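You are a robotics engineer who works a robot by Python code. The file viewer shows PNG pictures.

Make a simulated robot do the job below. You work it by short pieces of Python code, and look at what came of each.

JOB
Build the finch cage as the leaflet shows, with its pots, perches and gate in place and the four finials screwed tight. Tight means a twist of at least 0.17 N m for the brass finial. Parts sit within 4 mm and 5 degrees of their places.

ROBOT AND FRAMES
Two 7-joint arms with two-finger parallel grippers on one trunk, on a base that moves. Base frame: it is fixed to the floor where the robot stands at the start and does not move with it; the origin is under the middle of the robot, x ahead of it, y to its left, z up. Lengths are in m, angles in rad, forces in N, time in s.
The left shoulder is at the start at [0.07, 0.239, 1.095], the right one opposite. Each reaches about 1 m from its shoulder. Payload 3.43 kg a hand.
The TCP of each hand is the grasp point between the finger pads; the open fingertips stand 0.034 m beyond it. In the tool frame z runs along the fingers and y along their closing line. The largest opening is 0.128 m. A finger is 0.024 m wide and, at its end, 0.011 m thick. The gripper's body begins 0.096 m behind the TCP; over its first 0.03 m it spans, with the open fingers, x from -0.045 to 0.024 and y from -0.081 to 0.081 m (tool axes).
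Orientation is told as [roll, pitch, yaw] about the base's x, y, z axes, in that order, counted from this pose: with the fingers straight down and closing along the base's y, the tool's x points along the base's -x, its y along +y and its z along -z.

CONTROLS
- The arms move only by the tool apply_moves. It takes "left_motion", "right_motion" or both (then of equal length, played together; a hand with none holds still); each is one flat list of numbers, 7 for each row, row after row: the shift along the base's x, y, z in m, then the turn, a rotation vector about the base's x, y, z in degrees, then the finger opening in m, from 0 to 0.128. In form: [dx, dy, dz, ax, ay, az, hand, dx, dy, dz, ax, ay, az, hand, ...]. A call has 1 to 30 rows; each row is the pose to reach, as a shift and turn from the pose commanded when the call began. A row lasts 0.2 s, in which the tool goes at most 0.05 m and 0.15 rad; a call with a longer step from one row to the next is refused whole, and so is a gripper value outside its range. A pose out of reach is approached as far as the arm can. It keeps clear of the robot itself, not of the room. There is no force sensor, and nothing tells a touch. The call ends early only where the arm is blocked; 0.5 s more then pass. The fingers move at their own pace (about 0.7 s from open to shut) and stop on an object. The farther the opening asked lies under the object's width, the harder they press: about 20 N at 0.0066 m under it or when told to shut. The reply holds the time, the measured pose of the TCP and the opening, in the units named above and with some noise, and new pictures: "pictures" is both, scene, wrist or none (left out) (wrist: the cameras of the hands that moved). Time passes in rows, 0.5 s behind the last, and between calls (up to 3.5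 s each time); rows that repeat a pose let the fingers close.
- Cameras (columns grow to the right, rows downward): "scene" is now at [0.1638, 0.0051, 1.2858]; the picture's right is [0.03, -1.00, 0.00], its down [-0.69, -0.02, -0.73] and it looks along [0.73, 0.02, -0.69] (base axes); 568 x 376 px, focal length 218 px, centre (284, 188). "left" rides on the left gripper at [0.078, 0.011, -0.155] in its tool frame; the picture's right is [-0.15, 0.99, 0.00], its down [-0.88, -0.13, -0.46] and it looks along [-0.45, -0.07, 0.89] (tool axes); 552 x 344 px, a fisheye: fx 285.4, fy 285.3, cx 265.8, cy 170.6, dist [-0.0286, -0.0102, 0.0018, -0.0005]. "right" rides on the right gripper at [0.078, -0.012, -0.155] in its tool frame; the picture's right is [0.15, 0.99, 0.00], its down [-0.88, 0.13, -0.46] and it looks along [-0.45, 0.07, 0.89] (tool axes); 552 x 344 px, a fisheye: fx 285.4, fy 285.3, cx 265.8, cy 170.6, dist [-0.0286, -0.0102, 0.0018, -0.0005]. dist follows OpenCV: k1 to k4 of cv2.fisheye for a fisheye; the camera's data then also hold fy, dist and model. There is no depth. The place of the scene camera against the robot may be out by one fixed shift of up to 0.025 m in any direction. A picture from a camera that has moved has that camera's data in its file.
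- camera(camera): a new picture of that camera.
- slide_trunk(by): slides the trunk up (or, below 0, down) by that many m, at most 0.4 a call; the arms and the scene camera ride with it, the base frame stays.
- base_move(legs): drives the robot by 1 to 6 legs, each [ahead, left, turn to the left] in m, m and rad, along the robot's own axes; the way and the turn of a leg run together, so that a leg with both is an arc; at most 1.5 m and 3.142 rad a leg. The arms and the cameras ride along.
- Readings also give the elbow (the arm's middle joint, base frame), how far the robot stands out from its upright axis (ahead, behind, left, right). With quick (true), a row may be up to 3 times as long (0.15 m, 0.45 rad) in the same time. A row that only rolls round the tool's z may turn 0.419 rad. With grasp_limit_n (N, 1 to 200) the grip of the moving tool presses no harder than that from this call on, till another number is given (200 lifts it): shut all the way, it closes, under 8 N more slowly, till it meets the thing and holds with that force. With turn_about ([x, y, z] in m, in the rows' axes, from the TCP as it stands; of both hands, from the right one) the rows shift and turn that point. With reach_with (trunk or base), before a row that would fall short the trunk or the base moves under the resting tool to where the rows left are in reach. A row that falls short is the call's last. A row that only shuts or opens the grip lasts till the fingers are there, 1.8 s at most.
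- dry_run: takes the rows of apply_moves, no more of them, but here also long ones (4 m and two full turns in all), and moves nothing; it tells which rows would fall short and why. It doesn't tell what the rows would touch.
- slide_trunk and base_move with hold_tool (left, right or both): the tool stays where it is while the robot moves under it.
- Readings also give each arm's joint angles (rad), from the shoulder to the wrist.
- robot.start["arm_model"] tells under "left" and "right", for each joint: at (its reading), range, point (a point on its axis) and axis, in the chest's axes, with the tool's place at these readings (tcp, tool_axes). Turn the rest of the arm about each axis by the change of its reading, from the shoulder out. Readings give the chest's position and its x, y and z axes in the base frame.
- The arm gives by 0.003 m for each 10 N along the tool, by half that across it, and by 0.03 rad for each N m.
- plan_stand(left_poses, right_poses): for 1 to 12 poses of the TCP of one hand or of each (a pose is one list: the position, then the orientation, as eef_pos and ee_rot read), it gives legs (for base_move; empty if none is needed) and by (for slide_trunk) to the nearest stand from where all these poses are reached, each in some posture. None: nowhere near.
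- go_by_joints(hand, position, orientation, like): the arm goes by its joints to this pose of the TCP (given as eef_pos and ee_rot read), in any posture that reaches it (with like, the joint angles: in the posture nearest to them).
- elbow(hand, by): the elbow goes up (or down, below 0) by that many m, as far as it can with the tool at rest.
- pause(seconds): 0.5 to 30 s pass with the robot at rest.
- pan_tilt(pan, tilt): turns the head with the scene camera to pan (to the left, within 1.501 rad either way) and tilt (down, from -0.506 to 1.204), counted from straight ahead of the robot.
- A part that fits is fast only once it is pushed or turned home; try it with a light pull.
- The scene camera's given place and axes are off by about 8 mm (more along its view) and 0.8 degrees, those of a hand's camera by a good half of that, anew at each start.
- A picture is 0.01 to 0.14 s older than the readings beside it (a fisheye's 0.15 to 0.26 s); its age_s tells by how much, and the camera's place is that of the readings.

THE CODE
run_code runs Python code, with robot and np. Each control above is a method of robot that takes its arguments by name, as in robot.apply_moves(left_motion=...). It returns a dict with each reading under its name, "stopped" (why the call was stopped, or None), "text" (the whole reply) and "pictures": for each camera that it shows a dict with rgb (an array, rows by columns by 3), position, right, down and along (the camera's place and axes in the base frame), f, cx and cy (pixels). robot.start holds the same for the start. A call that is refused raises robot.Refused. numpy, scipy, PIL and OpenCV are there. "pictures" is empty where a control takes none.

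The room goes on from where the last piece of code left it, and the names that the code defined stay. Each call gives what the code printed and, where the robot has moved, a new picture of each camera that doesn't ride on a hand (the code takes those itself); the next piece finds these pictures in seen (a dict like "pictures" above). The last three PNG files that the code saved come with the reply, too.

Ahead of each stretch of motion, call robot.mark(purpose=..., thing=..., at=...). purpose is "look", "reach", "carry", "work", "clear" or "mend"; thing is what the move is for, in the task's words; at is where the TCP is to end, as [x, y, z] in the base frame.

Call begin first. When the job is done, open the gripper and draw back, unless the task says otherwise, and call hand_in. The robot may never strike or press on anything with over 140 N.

Request:
begin()

```text
The code runs in /workdir/runs/start0.
time: 0.0
left_eef_pos: [0.5666, 0.4104, 1.0171]
left_ee_rot: [-0.001, 0.003, 0.001]
left_opening: 0.128
left_joint angles: [1.576, 1.026, -1.126, 1.751, -1.484, 2.011, -2.398]
left_elbow: [0.3175, 0.5917, 1.1112]
right_eef_pos: [0.5125, -0.1004, 1.0817]
right_ee_rot: [-0.002, 0.002, 0.0]
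right_opening: 0.128
right_joint angles: [1.946, 0.515, -1.435, 1.876, -1.159, 1.766, -1.716]
right_elbow: [0.4313, -0.4217, 1.241]
trunk travel left (down, up): [-0.575, 0.365]
robot x, y, heading: [0.0023, -0.004, 0.002]
stands out: [0.625, 0.299, 0.674, 0.49]
chest position: [0.0051, 0.0013, 1.0945]
chest axes: [[1.0, 0.0, -0.004], [0.0, 1.0, -0.001], [0.004, 0.001, 1.0]]
head pan, tilt: [0.035, 0.752]
at 0 s; pictures: scene
```

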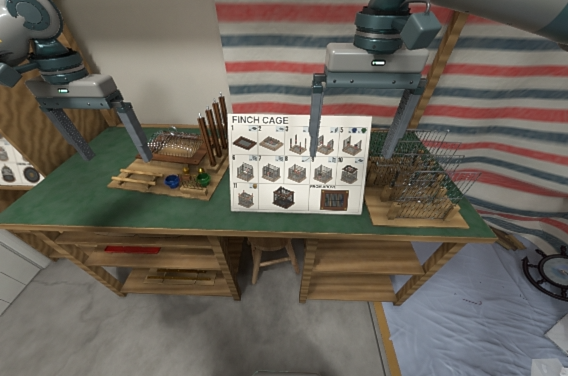

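```python
from PIL import Image
import cv2, json
def save(p,name,scale=1):
    im=Image.fromarray(p['rgb'])
    if scale!=1: im=im.resize((int(im.width*scale),int(im.height*scale)),Image.LANCZOS)
    im.save(name)
print(robot.start.keys())
print(robot.start['arm_model'])
pics={}
for c in ['scene','left','right']:
    r=robot.camera(camera=c)
    p=r['pictures'][c]; pics[c]=p
    print(c,{k:v for k,v in p.items() if k!='rgb'})
    save(p,c+'.png',2.5)
```

```text
dict_keys(['stopped', 'text', 'time', 'left_eef_pos', 'left_ee_rot', 'left_opening', 'left_joint angles', 'left_elbow', 'right_eef_pos', 'right_ee_rot', 'right_opening', 'right_joint angles', 'right_elbow', 'trunk travel left (down, up)', 'robot x, y, heading', 'stands out', 'chest position', 'chest axes', 'head pan, tilt', 'pictures', 'arm_model'])
{'left': {'at': [1.5769, 1.0266, -1.12521, 1.75039, -1.48336, 2.01097, -2.39773], 'range': [[-1.15192, 2.96706], [-0.40143, 2.56563], [-2.56563, 2.56563], [0.03491, 2.51327], [-2.86234, 2.86234], [-2.00713, 2.00713], [-3.00197, 3.00197]], 'point': [[0.0656, 0.1622, 0.0008], [0.0656, 0.2383, 0.0009], [0.1321, 0.3483, 0.0017], [0.3124, 0.5896, 0.0178], [0.4049, 0.5483, 0.0669], [0.5566, 0.408, 0.1653], [0.557, 0.4081, 0.1103]], 'axis': [[0.0, -1.0, -0.001], [-0.0101, -0.001, 0.9999], [-0.5176, -0.8556, -0.0061], [0.3779, -0.2222, -0.8988], [-0.6628, 0.6129, -0.4302], [0.677, 0.736, 0.0054], [-0.007, -0.001, 1.0]], 'slides': [False, False, False, False, False, False, False], 'tcp': [0.5583, 0.4083, -0.0706], 'tool_axes': [[-1.0, -0.0001, -0.007], [-0.0001, 1.0, 0.001], [0.007, 0.001, -1.0]]}, 'right': {'at': [1.94534, 0.51435, -1.43501, 1.87623, -1.15907, 1.76627, -1.71583], 'range': [[-1.15192, 2.96706], [-0.40143, 2.56563], [-2.56563, 2.56563], [0.03491, 2.51327], [-2.86234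, 2.86234], [-2.00713, 2.00713], [-3.00197, 3.00197]], 'point': [[0.0656, -0.1644, 0.0005], [0.0656, -0.2406, 0.0004], [0.1696, -0.3038, 0.0417], [0.4253, -0.4233, 0.148], [0.4696, -0.3257, 0.1822], [0.5019, -0.1036, 0.2271], [0.5023, -0.1035, 0.1721]], 'axis': [[0.0, -1.0, -0.001], [0.3697, 0.001, -0.9292], [0.8089, -0.4923, 0.3213], [-0.4282, -0.1188, 0.8959], [0.141, 0.9704, 0.1961], [-0.9894, 0.1451, -0.0069], [0.0071, 0.0009, -1.0]], 'slides': [False, False, False, False, False, False, False], 'tcp': [0.5036, -0.1033, -0.0089], 'tool_axes': [[-1.0, 0.0006, -0.0071], [0.0005, 1.0, 0.001], [0.0071, 0.0009, -1.0]]}}
scene {'position': array([0.1638, 0.0051, 1.2858]), 'right': array([ 3.480e-02, -9.994e-01,  9.000e-04]), 'down': array([-0.6855, -0.0245, -0.7277]), 'along': array([ 0.7273,  0.0247, -0.6859]), 'f': 217.8, 'cx': 284.0, 'cy': 188.0, 'age_s': 0.112}
left {'position': array([0.4892, 0.4234, 1.1735]), 'right': array([ 0.1475,  0.989 , -0.0013]), 'down': array([ 0.881 , -0.1308,  0.4546]), 'along': array([ 0.4495, -0.0683, -0.8907]), 'f': 285.4, 'cx': 265.8, 'cy': 170.6, 'fy': 285.3, 'dist': array([-0.0286, -0.0102,  0.0018, -0.0005]), 'model': 'fisheye', 'age_s': 0.255}
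right {'position': array([ 0.4347, -0.1115,  1.2371]), 'right': array([-0.1465,  0.9892,  0.001 ]), 'down': array([0.8816, 0.1301, 0.4536]), 'along': array([ 0.4487,  0.0673, -0.8912]), 'f': 285.4, 'cx': 265.8, 'cy': 170.6, 'fy': 285.3, 'dist': array([-0.0286, -0.0102,  0.0018, -0.0005]), 'model': 'fisheye', 'age_s': 0.161}
at 0 s; pictures: scene.png, left.png, right.png
```

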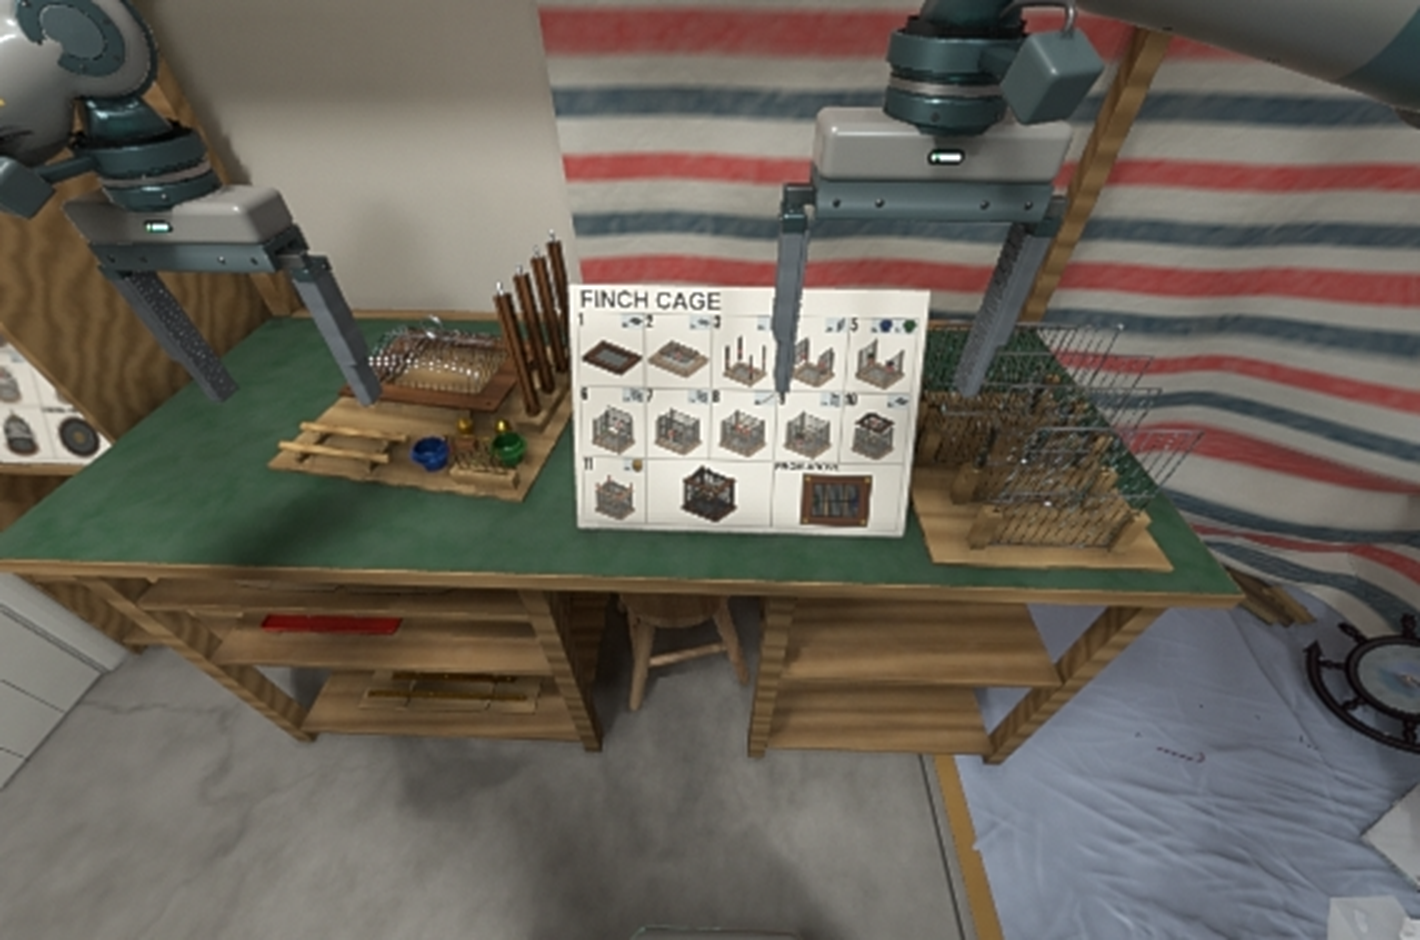

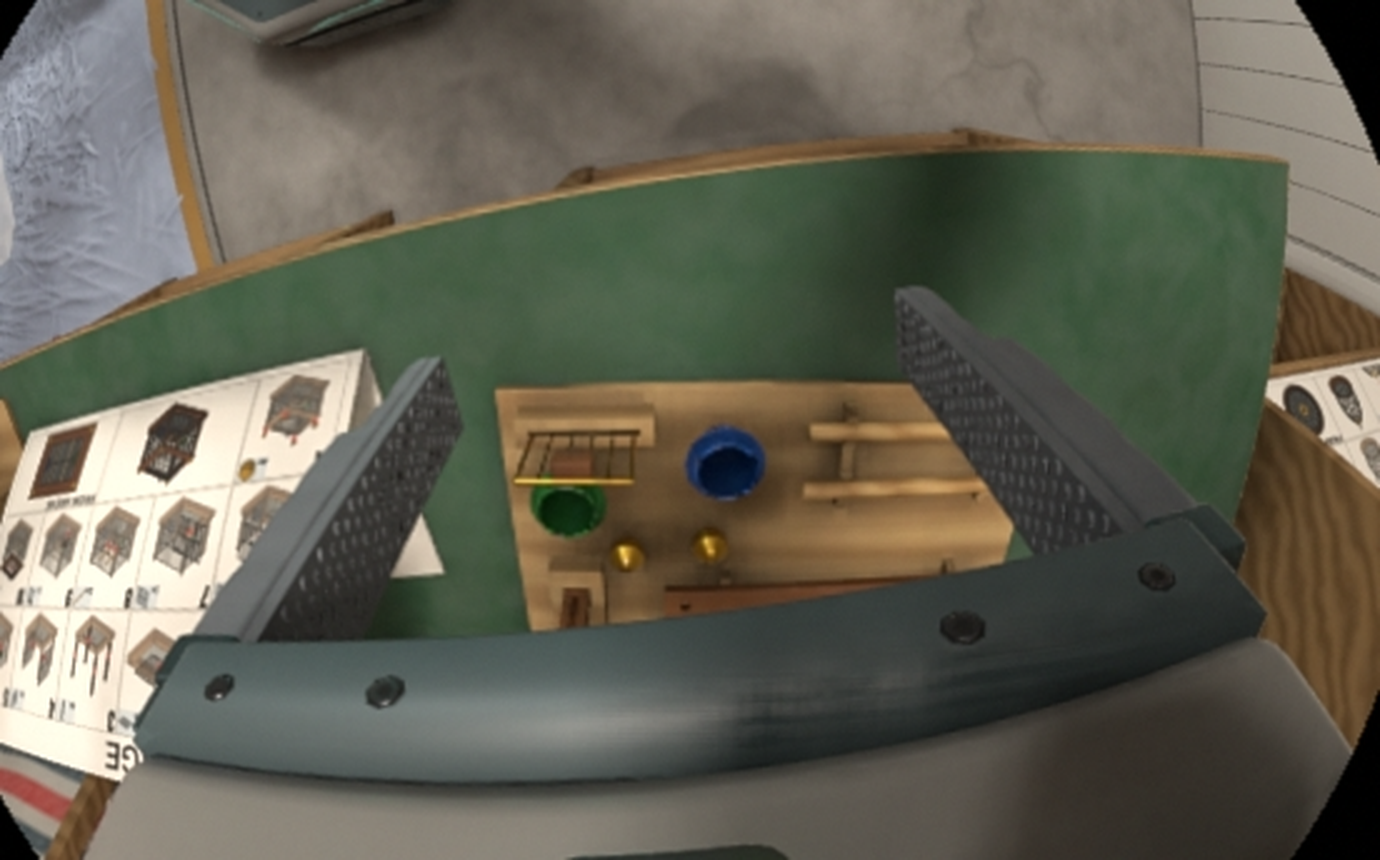

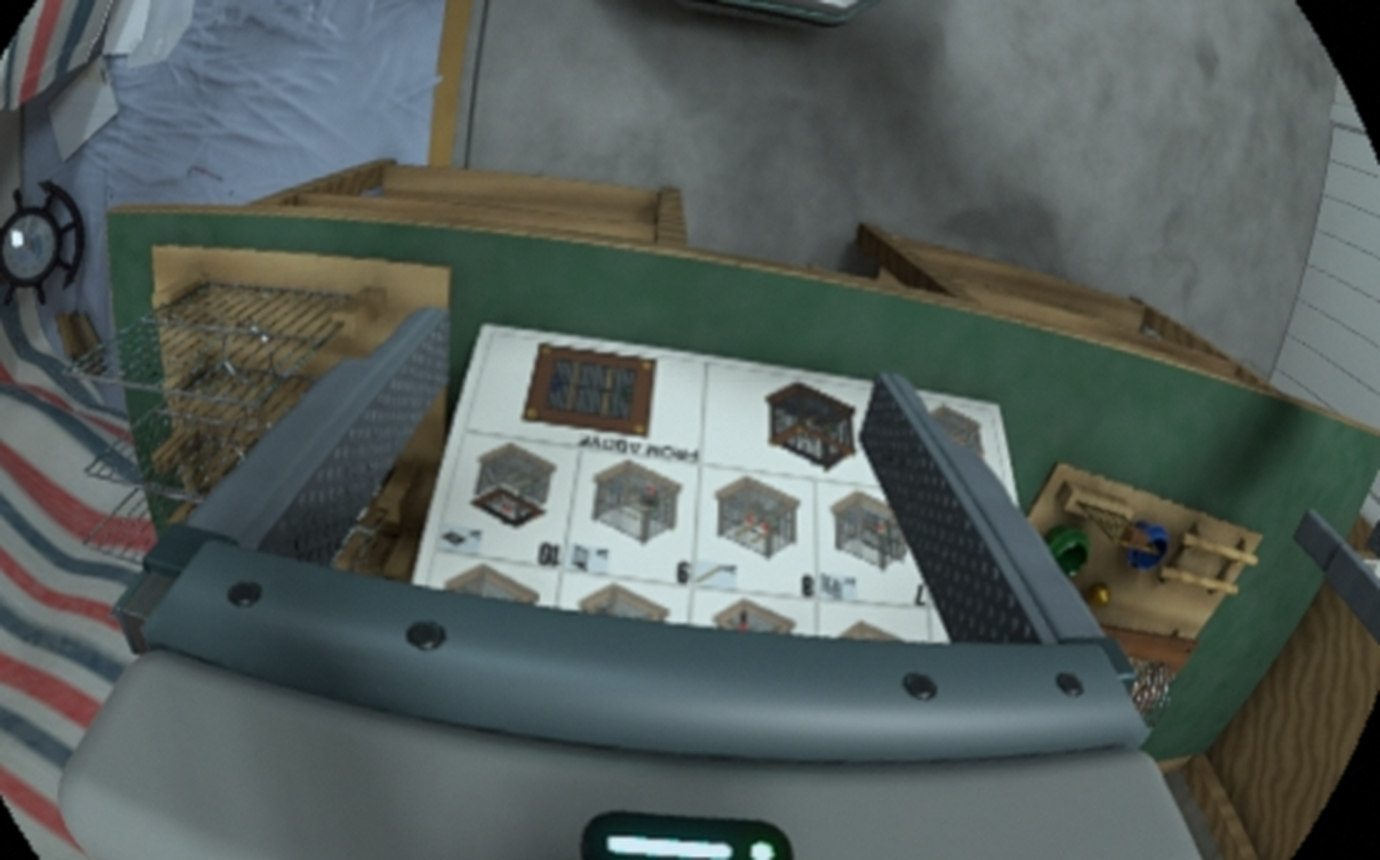

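```python
from scipy.spatial.transform import Rotation as Rot
from scipy.optimize import least_squares
import pickle,os
np.set_printoptions(precision=4,suppress=True,linewidth=160)
def shot(c,n=4):
    ps=[robot.camera(camera=c)['pictures'][c] for i in range(n)]
    p=dict(ps[-1]); p['rgb']=np.clip(np.mean([q['rgb'].astype(float) for q in ps],0)+.5,0,255).astype(np.uint8)
    for k in ['position','right','down','along']: p[k]=np.mean([q[k] for q in ps],0)
    p['cam']=c
    return p
def camR(p):
    M=np.stack([p['right'],p['down'],p['along']],1); u,s,vt=np.linalg.svd(M); return u@vt
def proj(p,X):
    X=np.asarray(X,float); Xc=(X-p['position'])@camR(p)
    if p.get('model')=='fisheye':
        r=np.hypot(Xc[...,0],Xc[...,1]); th=np.arctan2(r,Xc[...,2]); k=p['dist']
        td=th*(1+k[0]*th**2+k[1]*th**4+k[2]*th**6+k[3]*th**8); s=td/np.maximum(r,1e-12)
        return np.stack([p['cx']+p['f']*Xc[...,0]*s,p['cy']+p['fy']*Xc[...,1]*s],-1)
    return np.stack([p['cx']+p['f']*Xc[...,0]/Xc[...,2],p['cy']+p['f']*Xc[...,1]/Xc[...,2]],-1)
def ray(p,uv):
    uv=np.asarray(uv,float)
    x=(uv[...,0]-p['cx'])/p['f']; y=(uv[...,1]-p['cy'])/p.get('fy',p['f'])
    if p.get('model')=='fisheye':
        td=np.hypot(x,y); th=td.copy(); k=p['dist']
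        for i in range(20): th=td/(1+k[0]*th**2+k[1]*th**4+k[2]*th**6+k[3]*th**8)
        s=np.sin(th)/np.maximum(td,1e-12); d=np.stack([x*s,y*s,np.cos(th)],-1)
    else:
        d=np.stack([x,y,np.ones_like(x)],-1); d/=np.linalg.norm(d,axis=-1,keepdims=True)
    return d@camR(p).T
def onz(p,uv,z):
    d=ray(p,uv); t=(z-p['position'][2])/d[...,2]; return p['position']+d*t[...,None]
def tri(obs):
    A=np.zeros((3,3));b=np.zeros(3)
    for p,uv in obs:
        d=ray(p,uv); M=np.eye(3)-np.outer(d,d); A+=M; b+=M@p['position']
    X=np.linalg.solve(A,b)
    return X,[np.round(proj(p,X)-np.array(uv),1) for p,uv in obs]
def crop(p,box,scale,name,grid=20,gamma=1.0,marks=None):
    x0,y0,x1,y1=box
    im=p['rgb'][y0:y1,x0:x1].astype(np.float32)/255
    im=(np.clip(cv2.resize(im,None,fx=scale,fy=scale,interpolation=cv2.INTER_CUBIC),0,1)**gamma*255).astype(np.uint8).copy()
    if grid:
        for x in range((x0//grid+1)*grid,x1,grid):
            X=int((x-x0+.5)*scale); cv2.line(im,(X,0),(X,8),(255,255,0),1); cv2.putText(im,str(x),(X-12,20),0,0.4,(255,255,0),1)
        for y in range((y0//grid+1)*grid,y1,grid):
            Y=int((y-y0+.5)*scale); cv2.line(im,(0,Y),(8,Y),(255,255,0),1); cv2.putText(im,str(y),(10,Y+4),0,0.4,(255,255,0),1)
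    if marks is not None:
        for u,v in marks:
            cv2.drawMarker(im,(int(round((u-x0+.5)*scale-.5)),int(round((v-y0+.5)*scale-.5))),(255,0,255),cv2.MARKER_CROSS,8,1)
    Image.fromarray(im).save(name)
S0=shot('scene',8);L0=shot('left',6);R0=shot('right',6)
crop(S0,(90,80,260,215),8,'a.png'); crop(S0,(220,105,380,220),8,'b.png'); crop(S0,(355,115,505,245),8,'c.png',gamma=.8)
```

```text
at 0 s; pictures: a.png, b.png, c.png
```

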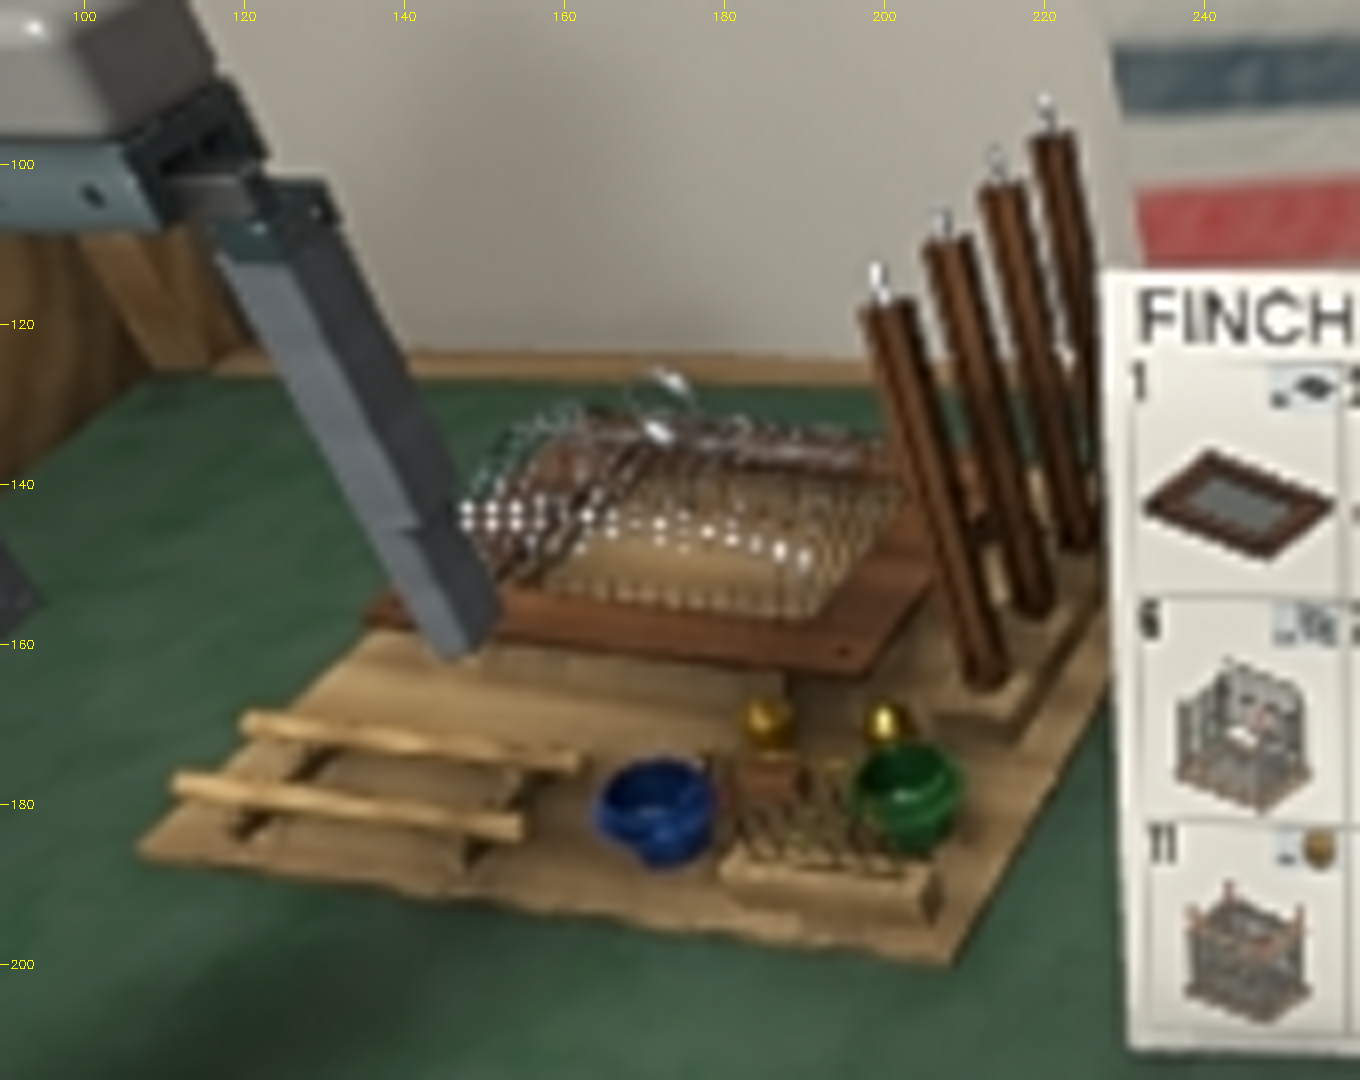

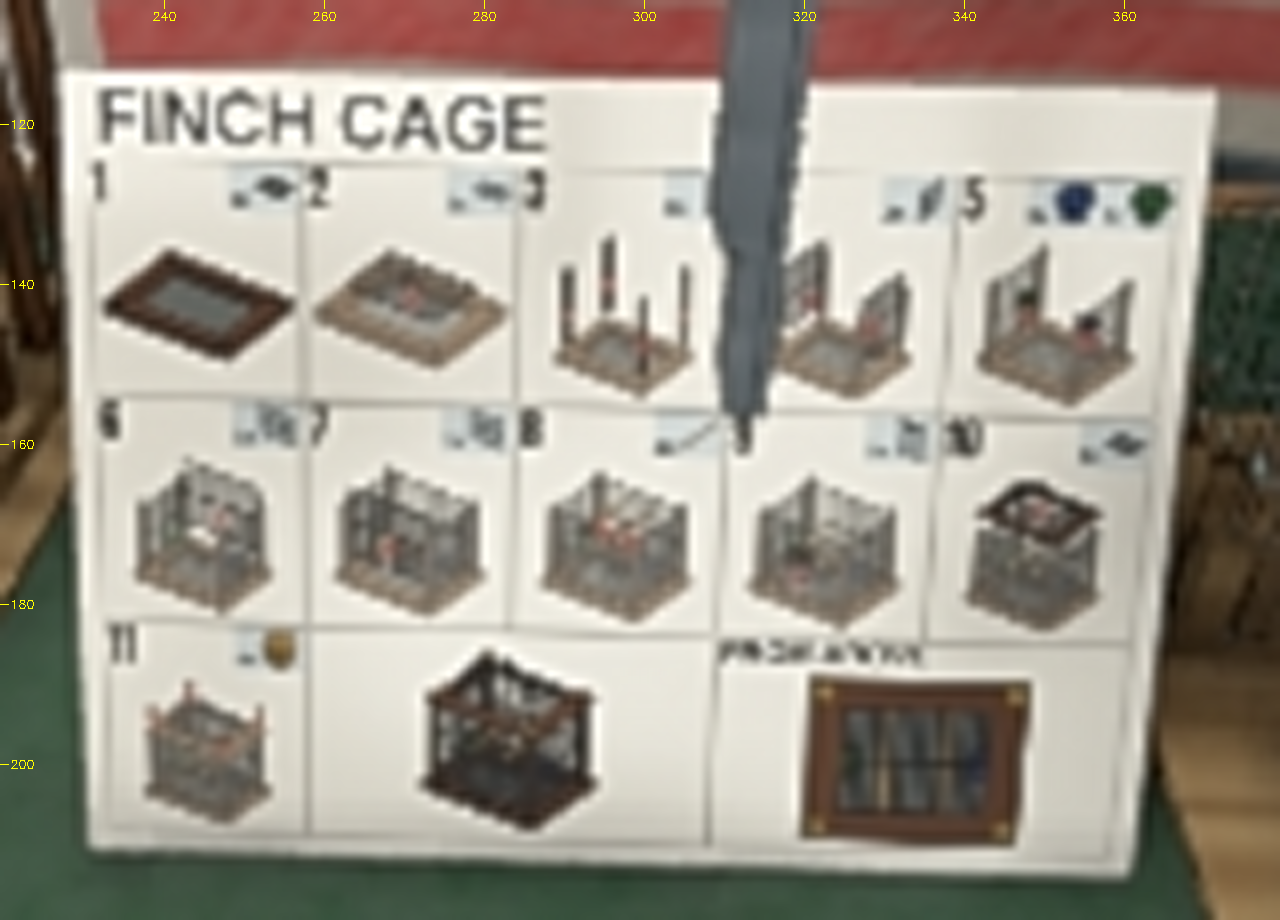

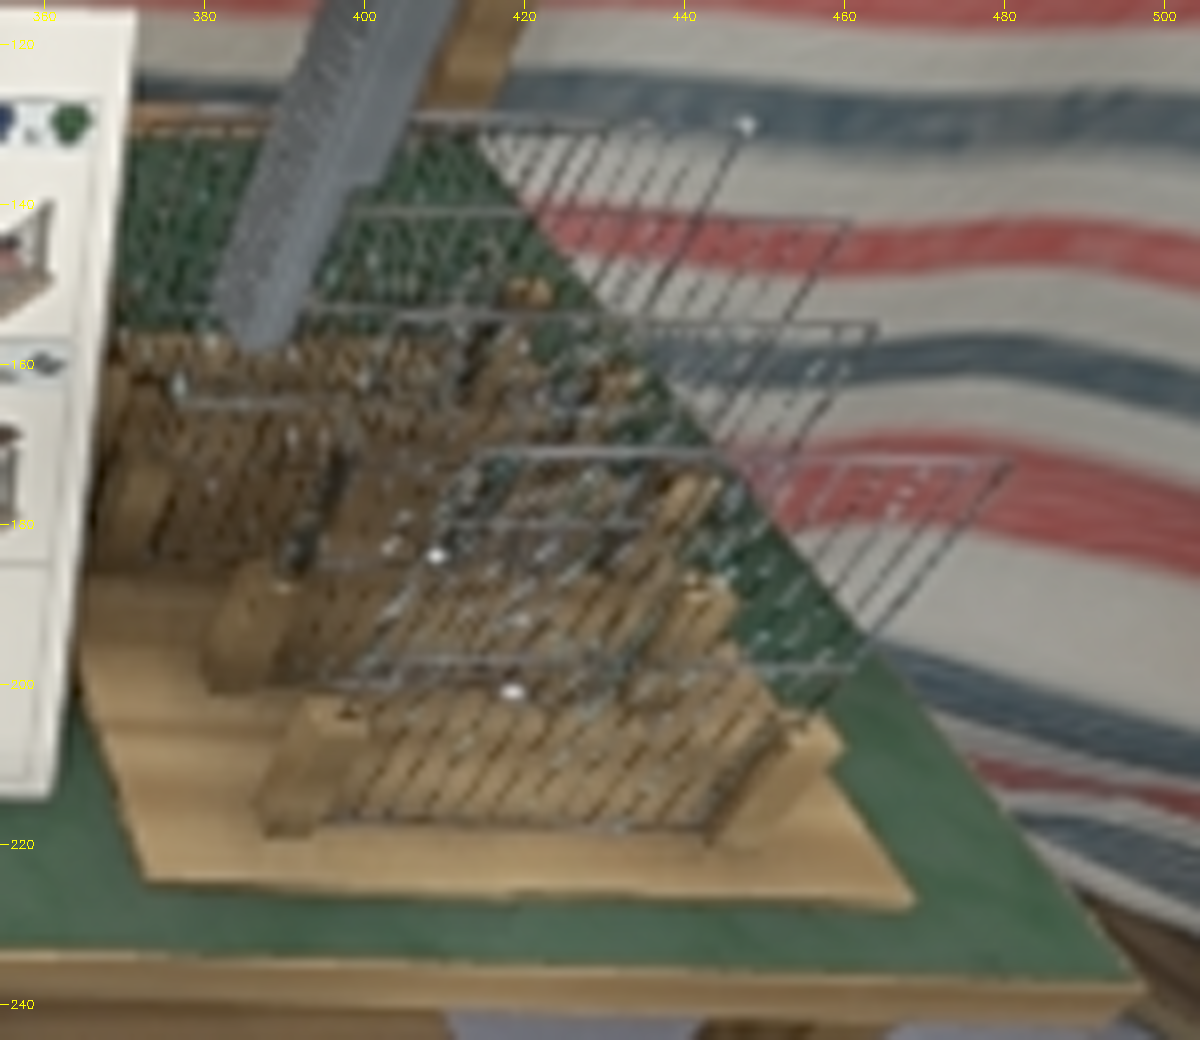

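```python
crop(L0,(130,110,420,270),5,'a.png'); crop(R0,(10,70,220,250),6,'b.png'); crop(R0,(380,130,552,310),6,'c.png')
```

```text
at 0 s; pictures: a.png, b.png, c.png
```

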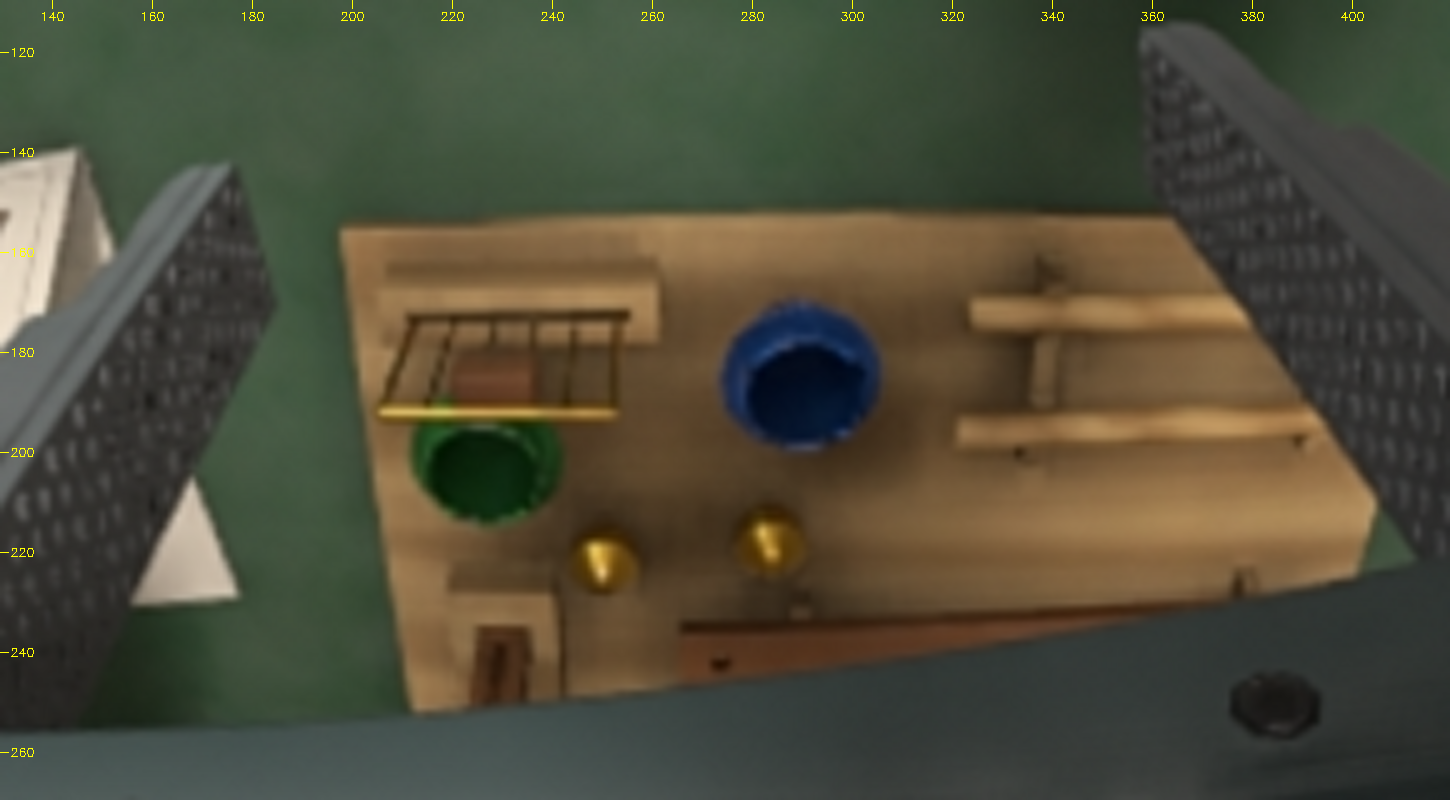

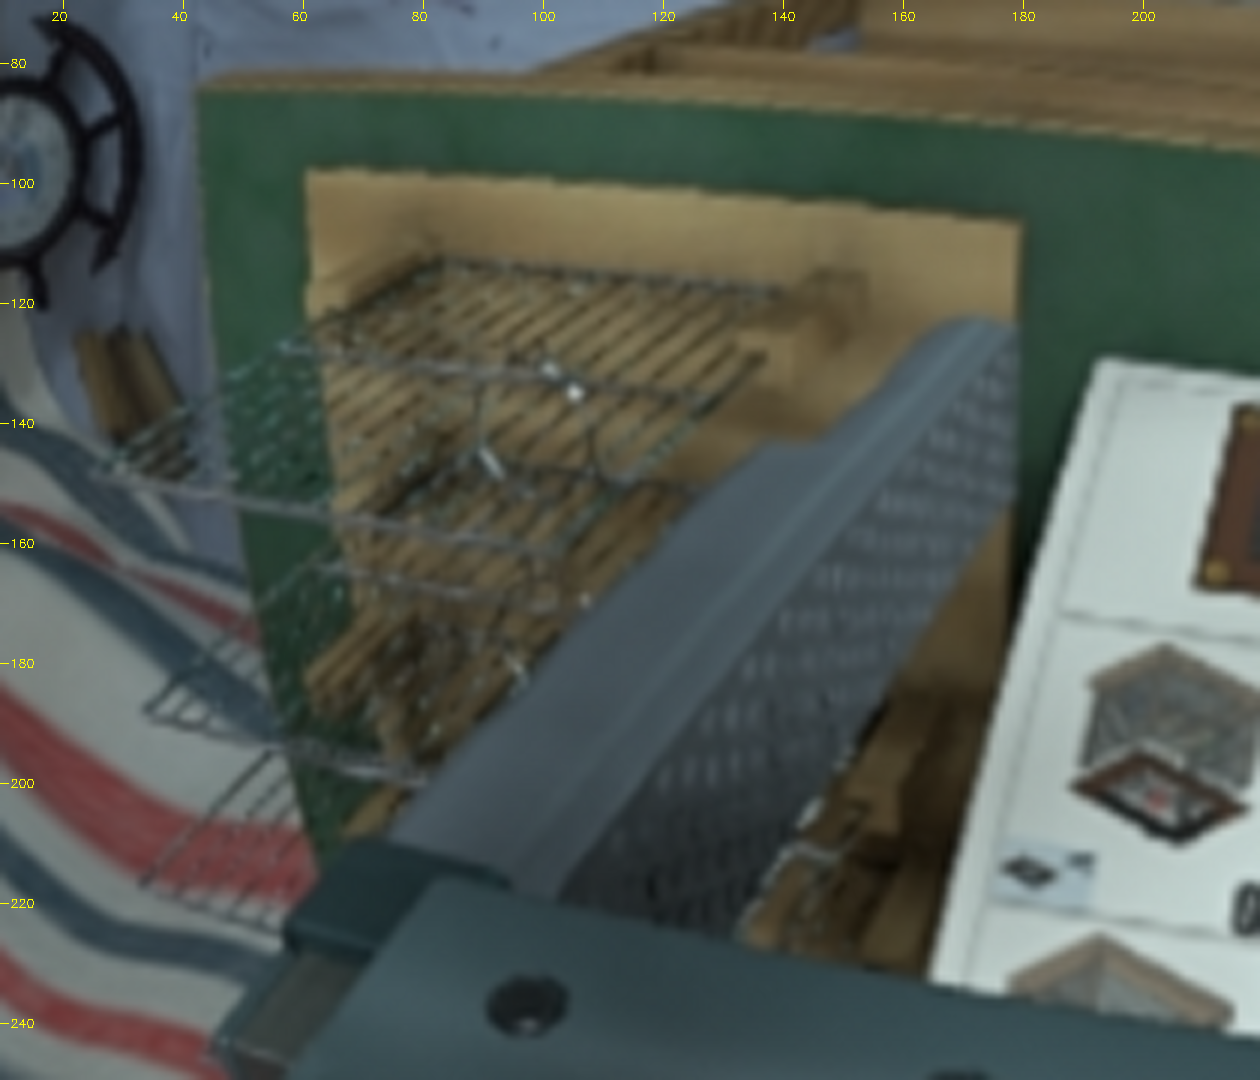

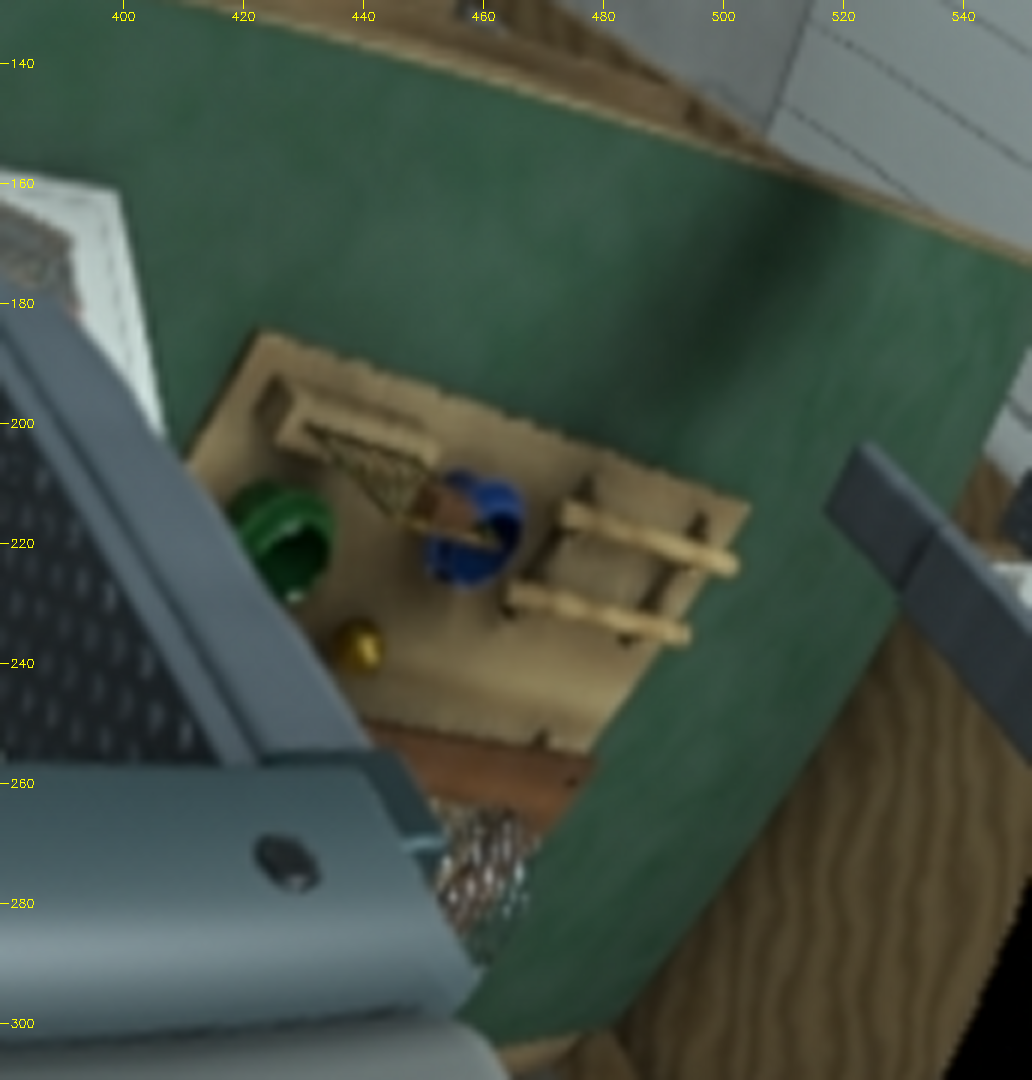

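```python
print('boardL front right',tri([(S0,(208.3,199.8)),(L0,(197.6,155)),(R0,(422.5,184))]))
print('boardL front right LR',tri([(L0,(197.6,155)),(R0,(422.5,184))]))
print('boardL front left',tri([(S0,(106.3,185.8)),(R0,(504.5,213.5))]))
print('boardR fl',tri([(S0,(372.7,224.3)),(R0,(179.5,106.2))]))
print('boardR fr',tri([(S0,(469,227.3)),(R0,(60,97.8))]))
print('leaf bl',tri([(S0,(230.3,210.5)),(L0,(145.3,139.3)),(R0,(399,161.3))]))
print('leaf br',tri([(S0,(360.5,214)),(R0,(192.3,129))]))
print('finial',tri([(S0,(185.3,169.7)),(L0,(283.6,218.5)),(R0,(438.8,237.5))]))
print('finial2',tri([(S0,(200.3,170)),(L0,(250.3,222))]))
print('table corner',tri([(S0,(497,237.3)),(R0,(42.5,84.5))]))
for uv in [(227,113),(371,116)]: print(ray(S0,uv))
```

```text
boardL front right (array([0.6636, 0.28  , 0.7456]), [array([-0.1,  1.1]), array([-0.5,  2.5]), array([ 0.6, -0.1])])
boardL front right LR (array([0.6632, 0.2805, 0.7422]), [array([0.1, 1.4]), array([ 0.2, -1. ])])
boardL front left (array([0.7231, 0.6709, 0.7451]), [array([0.4, 0.5]), array([0.3, 0.5])])
boardR fl (array([ 0.5696, -0.2443,  0.764 ]), [array([-0.2, -0. ]), array([-0.3, -0.1])])
boardR fr (array([ 0.568 , -0.5222,  0.7641]), [array([-0.7,  0.1]), array([-0.6, -0.1])])
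leaf bl (array([0.6187, 0.1947, 0.7473]), [array([-0.1,  0.8]), array([-0.3,  2.2]), array([ 0.5, -0.5])])
leaf br (array([ 0.6107, -0.2185,  0.761 ]), [array([-0., -0.]), array([-0.1, -0. ])])
finial (array([0.8068, 0.4076, 0.7562]), [array([0.2, 1.4]), array([-0.4,  2.5]), array([0.8, 0.3])])
finial2 (array([0.7989, 0.347 , 0.7648]), [array([-0.5,  1. ]), array([-0.7,  2.3])])
table corner (array([ 0.5402, -0.5867,  0.757 ]), [array([-1.4,  0.2]), array([-1.2, -0.1])])
[ 0.8758  0.2705 -0.3998]
[ 0.8591 -0.3253 -0.395 ]
at 0 s; pictures: none, as the robot has not moved
```

```python
bl=onz(S0,(230.3,210.5),.753); br=onz(S0,(360.5,214),.753); print(bl,br)
def f(v):
    up=np.cross([0,0,1.],br-bl); up/=np.linalg.norm(up)
    d=v[0]*up+np.array([0,0,v[1]])
    return np.r_[proj(S0,bl+d)-(227,113),proj(S0,br+d)-(371,116)]
s=least_squares(f,[.15,.25]); print(s.x,s.fun)
print('tent back',onz(L0,(177,229),.75))
print('table back',onz(S0,(108,126),.75),onz(S0,(414,131),.75))
print('table front',onz(S0,(0,223),.75),onz(S0,(497,237.3),.75), onz(L0,(515,65),.75))

RD=np.diag([-1.,1,-1])
def Rrpy(r=0,p=0,y=0): return Rot.from_euler('xyz',[r,p,y]).as_matrix()@RD
def rpy(R): return Rot.from_matrix(R@RD).as_euler('xyz')
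def rv(v): return Rot.from_rotvec(v).as_matrix()
def rlog(R): return Rot.from_matrix(R).as_rotvec()
last=robot.start
CMD={}
def sync(r,hands=('left','right')):
    for h in hands:
        o=CMD[h][2] if h in CMD else r[h+'_opening']
        CMD[h]=[np.array(r[h+'_eef_pos'],float),Rrpy(*r[h+'_ee_rot']),o]
sync(last)
CMD['left'][1]=Rrpy();CMD['right'][1]=Rrpy();CMD['left'][2]=CMD['right'][2]=.128
def meas(h,r=None):
    r=r or last
    return np.array(r[h+'_eef_pos'],float),Rrpy(*r[h+'_ee_rot'])
def path(h,wps,v=.04,w=.13,blend=.03,endv=None,start=None):
    """wps: list of (pos,R,open); None keeps the last. Smooth rows through the waypoints, corners rounded."""
    P=[start or CMD[h]]
    for q in wps:
        q=list(q)+[None]*(3-len(q)); l=P[-1]
        P.append([l[0] if q[0] is None else np.array(q[0],float), l[1] if q[1] is None else q[1], l[2] if q[2] is None else q[2]])
    L=[max(np.linalg.norm(b[0]-a[0])/v,np.linalg.norm(rlog(b[1]@a[1].T))/w,1e-3) for a,b in zip(P,P[1:])]
    cum=np.r_[0,np.cumsum(L)]; T=cum[-1]
    def at(s):
        s=min(max(s,0),T); i=min(np.searchsorted(cum,s,'right')-1,len(L)-1); t=(s-cum[i])/L[i]; a,b=P[i],P[i+1]
        return a[0]+(b[0]-a[0])*t, rv(rlog(b[1]@a[1].T)*t)@a[1], a[2]+(b[2]-a[2])*t
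    if T>2.0:
        n=int(np.ceil(T+1.1)); sp=np.ones(n); sp[0]=.55; sp[-1]=.35
    else:
        n=int(np.ceil(T-1e-6)); sp=np.ones(max(n,1))
    ss=np.cumsum(sp)/sp.sum()*T
    out=[]
    for s in ss:
        p,R,o=at(s)
        hw=min(blend/v,s,T-s)
        if hw>1e-6: p=np.mean([at(s+k*hw)[0] for k in np.linspace(-1,1,9)],0)
        out.append([p,R,o])
    return out
def rows(h,ps,base=None):
    b=base or CMD[h]; out=[]
    for p,R,o in ps: out+=list(p-b[0])+list(np.degrees(rlog(R@b[1].T)))+[float(np.clip(o,0,.128))]
    return [float(x) for x in out]
def status(r=None):
    r=r or last
    for h in ('left','right'):
        p,R=meas(h,r)
        print(h,'pos',p,'rpy',np.array(r[h+'_ee_rot']),'open',r[h+'_opening'],'| err mm',np.round((p-CMD[h][0])*1000,1),'deg',np.round(np.degrees(rlog(R@CMD[h][1].T)),1))
        print('   q',r[h+'_joint angles'],'elbow',r[h+'_elbow'])
    print('t',r['time'],'chest',r['chest position'],'base',r['robot x, y, heading'],'stopped',r['stopped'])
def play(left=None,right=None,quiet=False,**kw):
    global last
    n=max(len(left or []),len(right or [])); D={}
    for h,ps in (('left',left),('right',right)):
        if ps: D[h]=list(ps)+[ps[-1]]*(n-len(ps))
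    nch=int(np.ceil(n/30)); sz=int(np.ceil(n/nch))
    for i in range(0,n,sz):
        a={h+'_motion':rows(h,ps[i:i+sz]) for h,ps in D.items()}
        last=robot.apply_moves(**a,**kw)
        for h,ps in D.items(): CMD[h]=list(ps[i:i+sz][-1])
        if last['stopped']:
            print('STOPPED',last['stopped']); print(last['text']); break
    if not quiet: status()
    return last
def go(h,wps,quiet=False,kw={},**k): return play(**{h:path(h,wps,**k)},quiet=quiet,**kw)
def dry(h,wps,**k):
    P=[];l=CMD[h]
    for q in wps:
        q=list(q)+[None]*(3-len(q))
        l=[l[0] if q[0] is None else np.array(q[0],float), l[1] if q[1] is None else q[1], l[2] if q[2] is None else q[2]]; P.append(l)
    r=robot.dry_run(**{h+'_motion':rows(h,P)}); print(r['text']); return r
r=dry('right',[((.66,-.01,.99),Rrpy(0,-.7,0))])
```

```text
[0.6172 0.1931 0.753 ] [ 0.6174 -0.222   0.753 ]
[0.1498 0.2564] [-0.5245  0.3422 -0.4094 -0.3592]
tent back [0.8052 0.1985 0.75  ]
table back [1.1631 0.943  0.75  ] [ 1.1678 -0.607   0.75  ]
table front [0.5448 0.8874 0.75  ] [ 0.546  -0.5991  0.75  ] [0.5392 0.9266 0.75  ]
every row is in reach
at 0 s; pictures: scene
```

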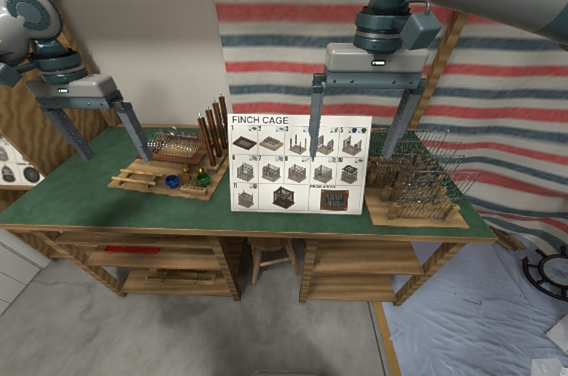

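```python
robot.mark(purpose='look',thing='leaflet',at=[.648,-.125,.942])
go('right',[((.648,-.125,.942),Rrpy(0,-.75,0))])
A1=shot('right',8)
def rect(p,O,ex,ey,W,H,res,name=None,gamma=1):
    u,v=np.meshgrid(np.arange(0,W,res),np.arange(0,H,res))
    X=np.array(O)+u[...,None]*np.array(ex)+v[...,None]*np.array(ey)
    uv=proj(p,X).astype(np.float32)
    im=cv2.remap(p['rgb'],uv[...,0],uv[...,1],cv2.INTER_LANCZOS4)
    if gamma!=1: im=((im/255.)**gamma*255).astype(np.uint8)
    if name: Image.fromarray(im).save(name)
    return im
LO=np.array([.767,.2,1.009]);Lx=np.array([0,-1.,0]);Ly=np.array([-.504,0,-.864])
rect(A1,LO+Lx*.2,Lx,Ly,.24,.3,.0002,'a.png')
save(A1,'b.png',2)
```

```text
left pos [0.5667 0.4103 1.0168] rpy [-0.001  0.003  0.001] open 0.128 | err mm [ 0.1 -0.1 -0.3] deg [-0.1  0.2  0.1]
   q [1.578, 1.026, -1.124, 1.747, -1.482, 2.012, -2.398] elbow [0.3175, 0.5917, 1.1112]
right pos [ 0.6493 -0.1271  0.942 ] rpy [-0.002 -0.749 -0.002] open 0.128 | err mm [ 1.3 -2.1  0. ] deg [-0.1  0.1 -0.2]
   q [1.714, 0.616, -1.679, 2.149, -2.241, 1.478, -1.546] elbow [0.433, -0.4626, 1.1433]
t 2.7 chest [0.0036, 0.001, 1.0941] base [0.0023, -0.004, 0.002] stopped None
at 3 s; pictures: scene, a.png, b.png
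```

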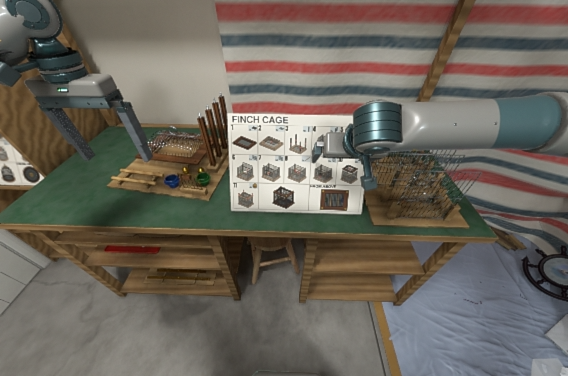

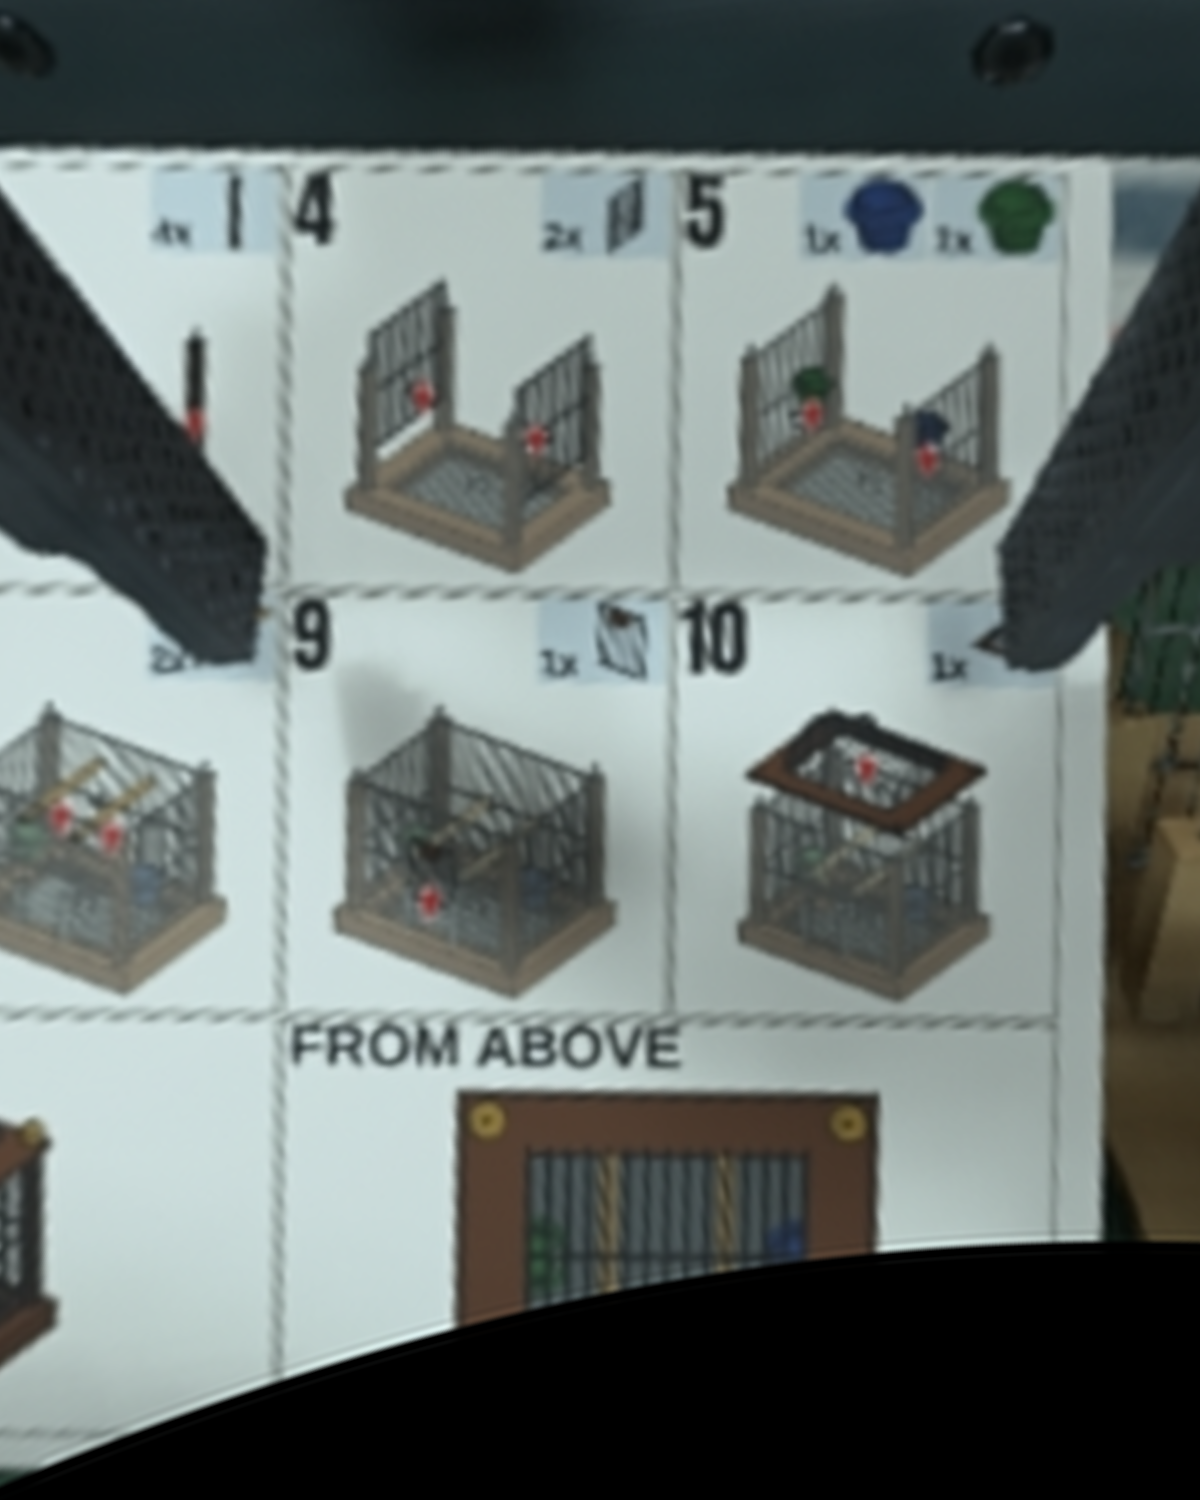

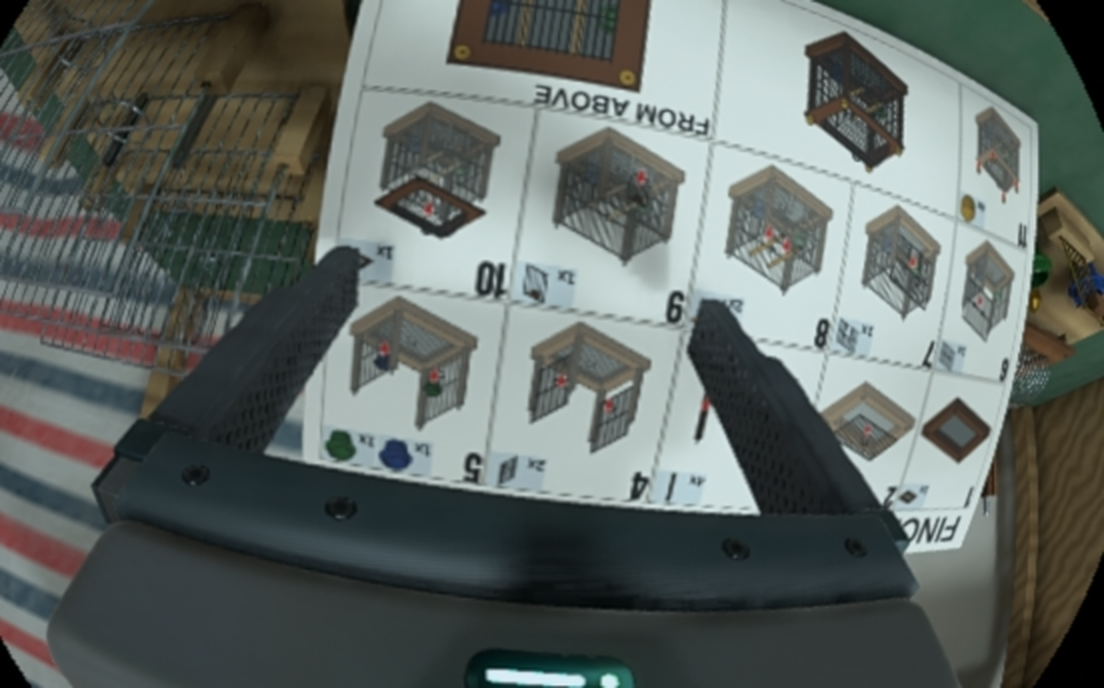

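```python
robot.mark(purpose='look',thing='leaflet',at=[.648,.06,.942])
go('right',[((.648,.06,.942),)])
A2=shot('right',8)
rect(A2,LO+Ly*.02,Lx,Ly,.26,.13,.00017,'a.png')
rect(A2,LO+Ly*.11,Lx,Ly,.26,.17,.00017,'b.png')
save(A2,'c.png',2)
```

```text
left pos [0.5668 0.4099 1.0169] rpy [-0.001  0.003  0.001] open 0.128 | err mm [ 0.2 -0.5 -0.2] deg [-0.1  0.2  0.1]
   q [1.58, 1.025, -1.124, 1.749, -1.482, 2.014, -2.396] elbow [0.3174, 0.5908, 1.1079]
right pos [0.6478 0.0565 0.9427] rpy [-0.004 -0.748 -0.003] open 0.128 | err mm [-0.2 -3.5  0.7] deg [-0.2  0.1 -0.3]
   q [1.7, 0.173, -1.649, 1.881, -2.21, 1.595, -1.41] elbow [0.4916, -0.2799, 1.1451]
t 4.5 chest [0.0054, 0.0014, 1.0927] base [0.0023, -0.004, 0.002] stopped None
at 4 s; pictures: scene, a.png, b.png, c.png
```

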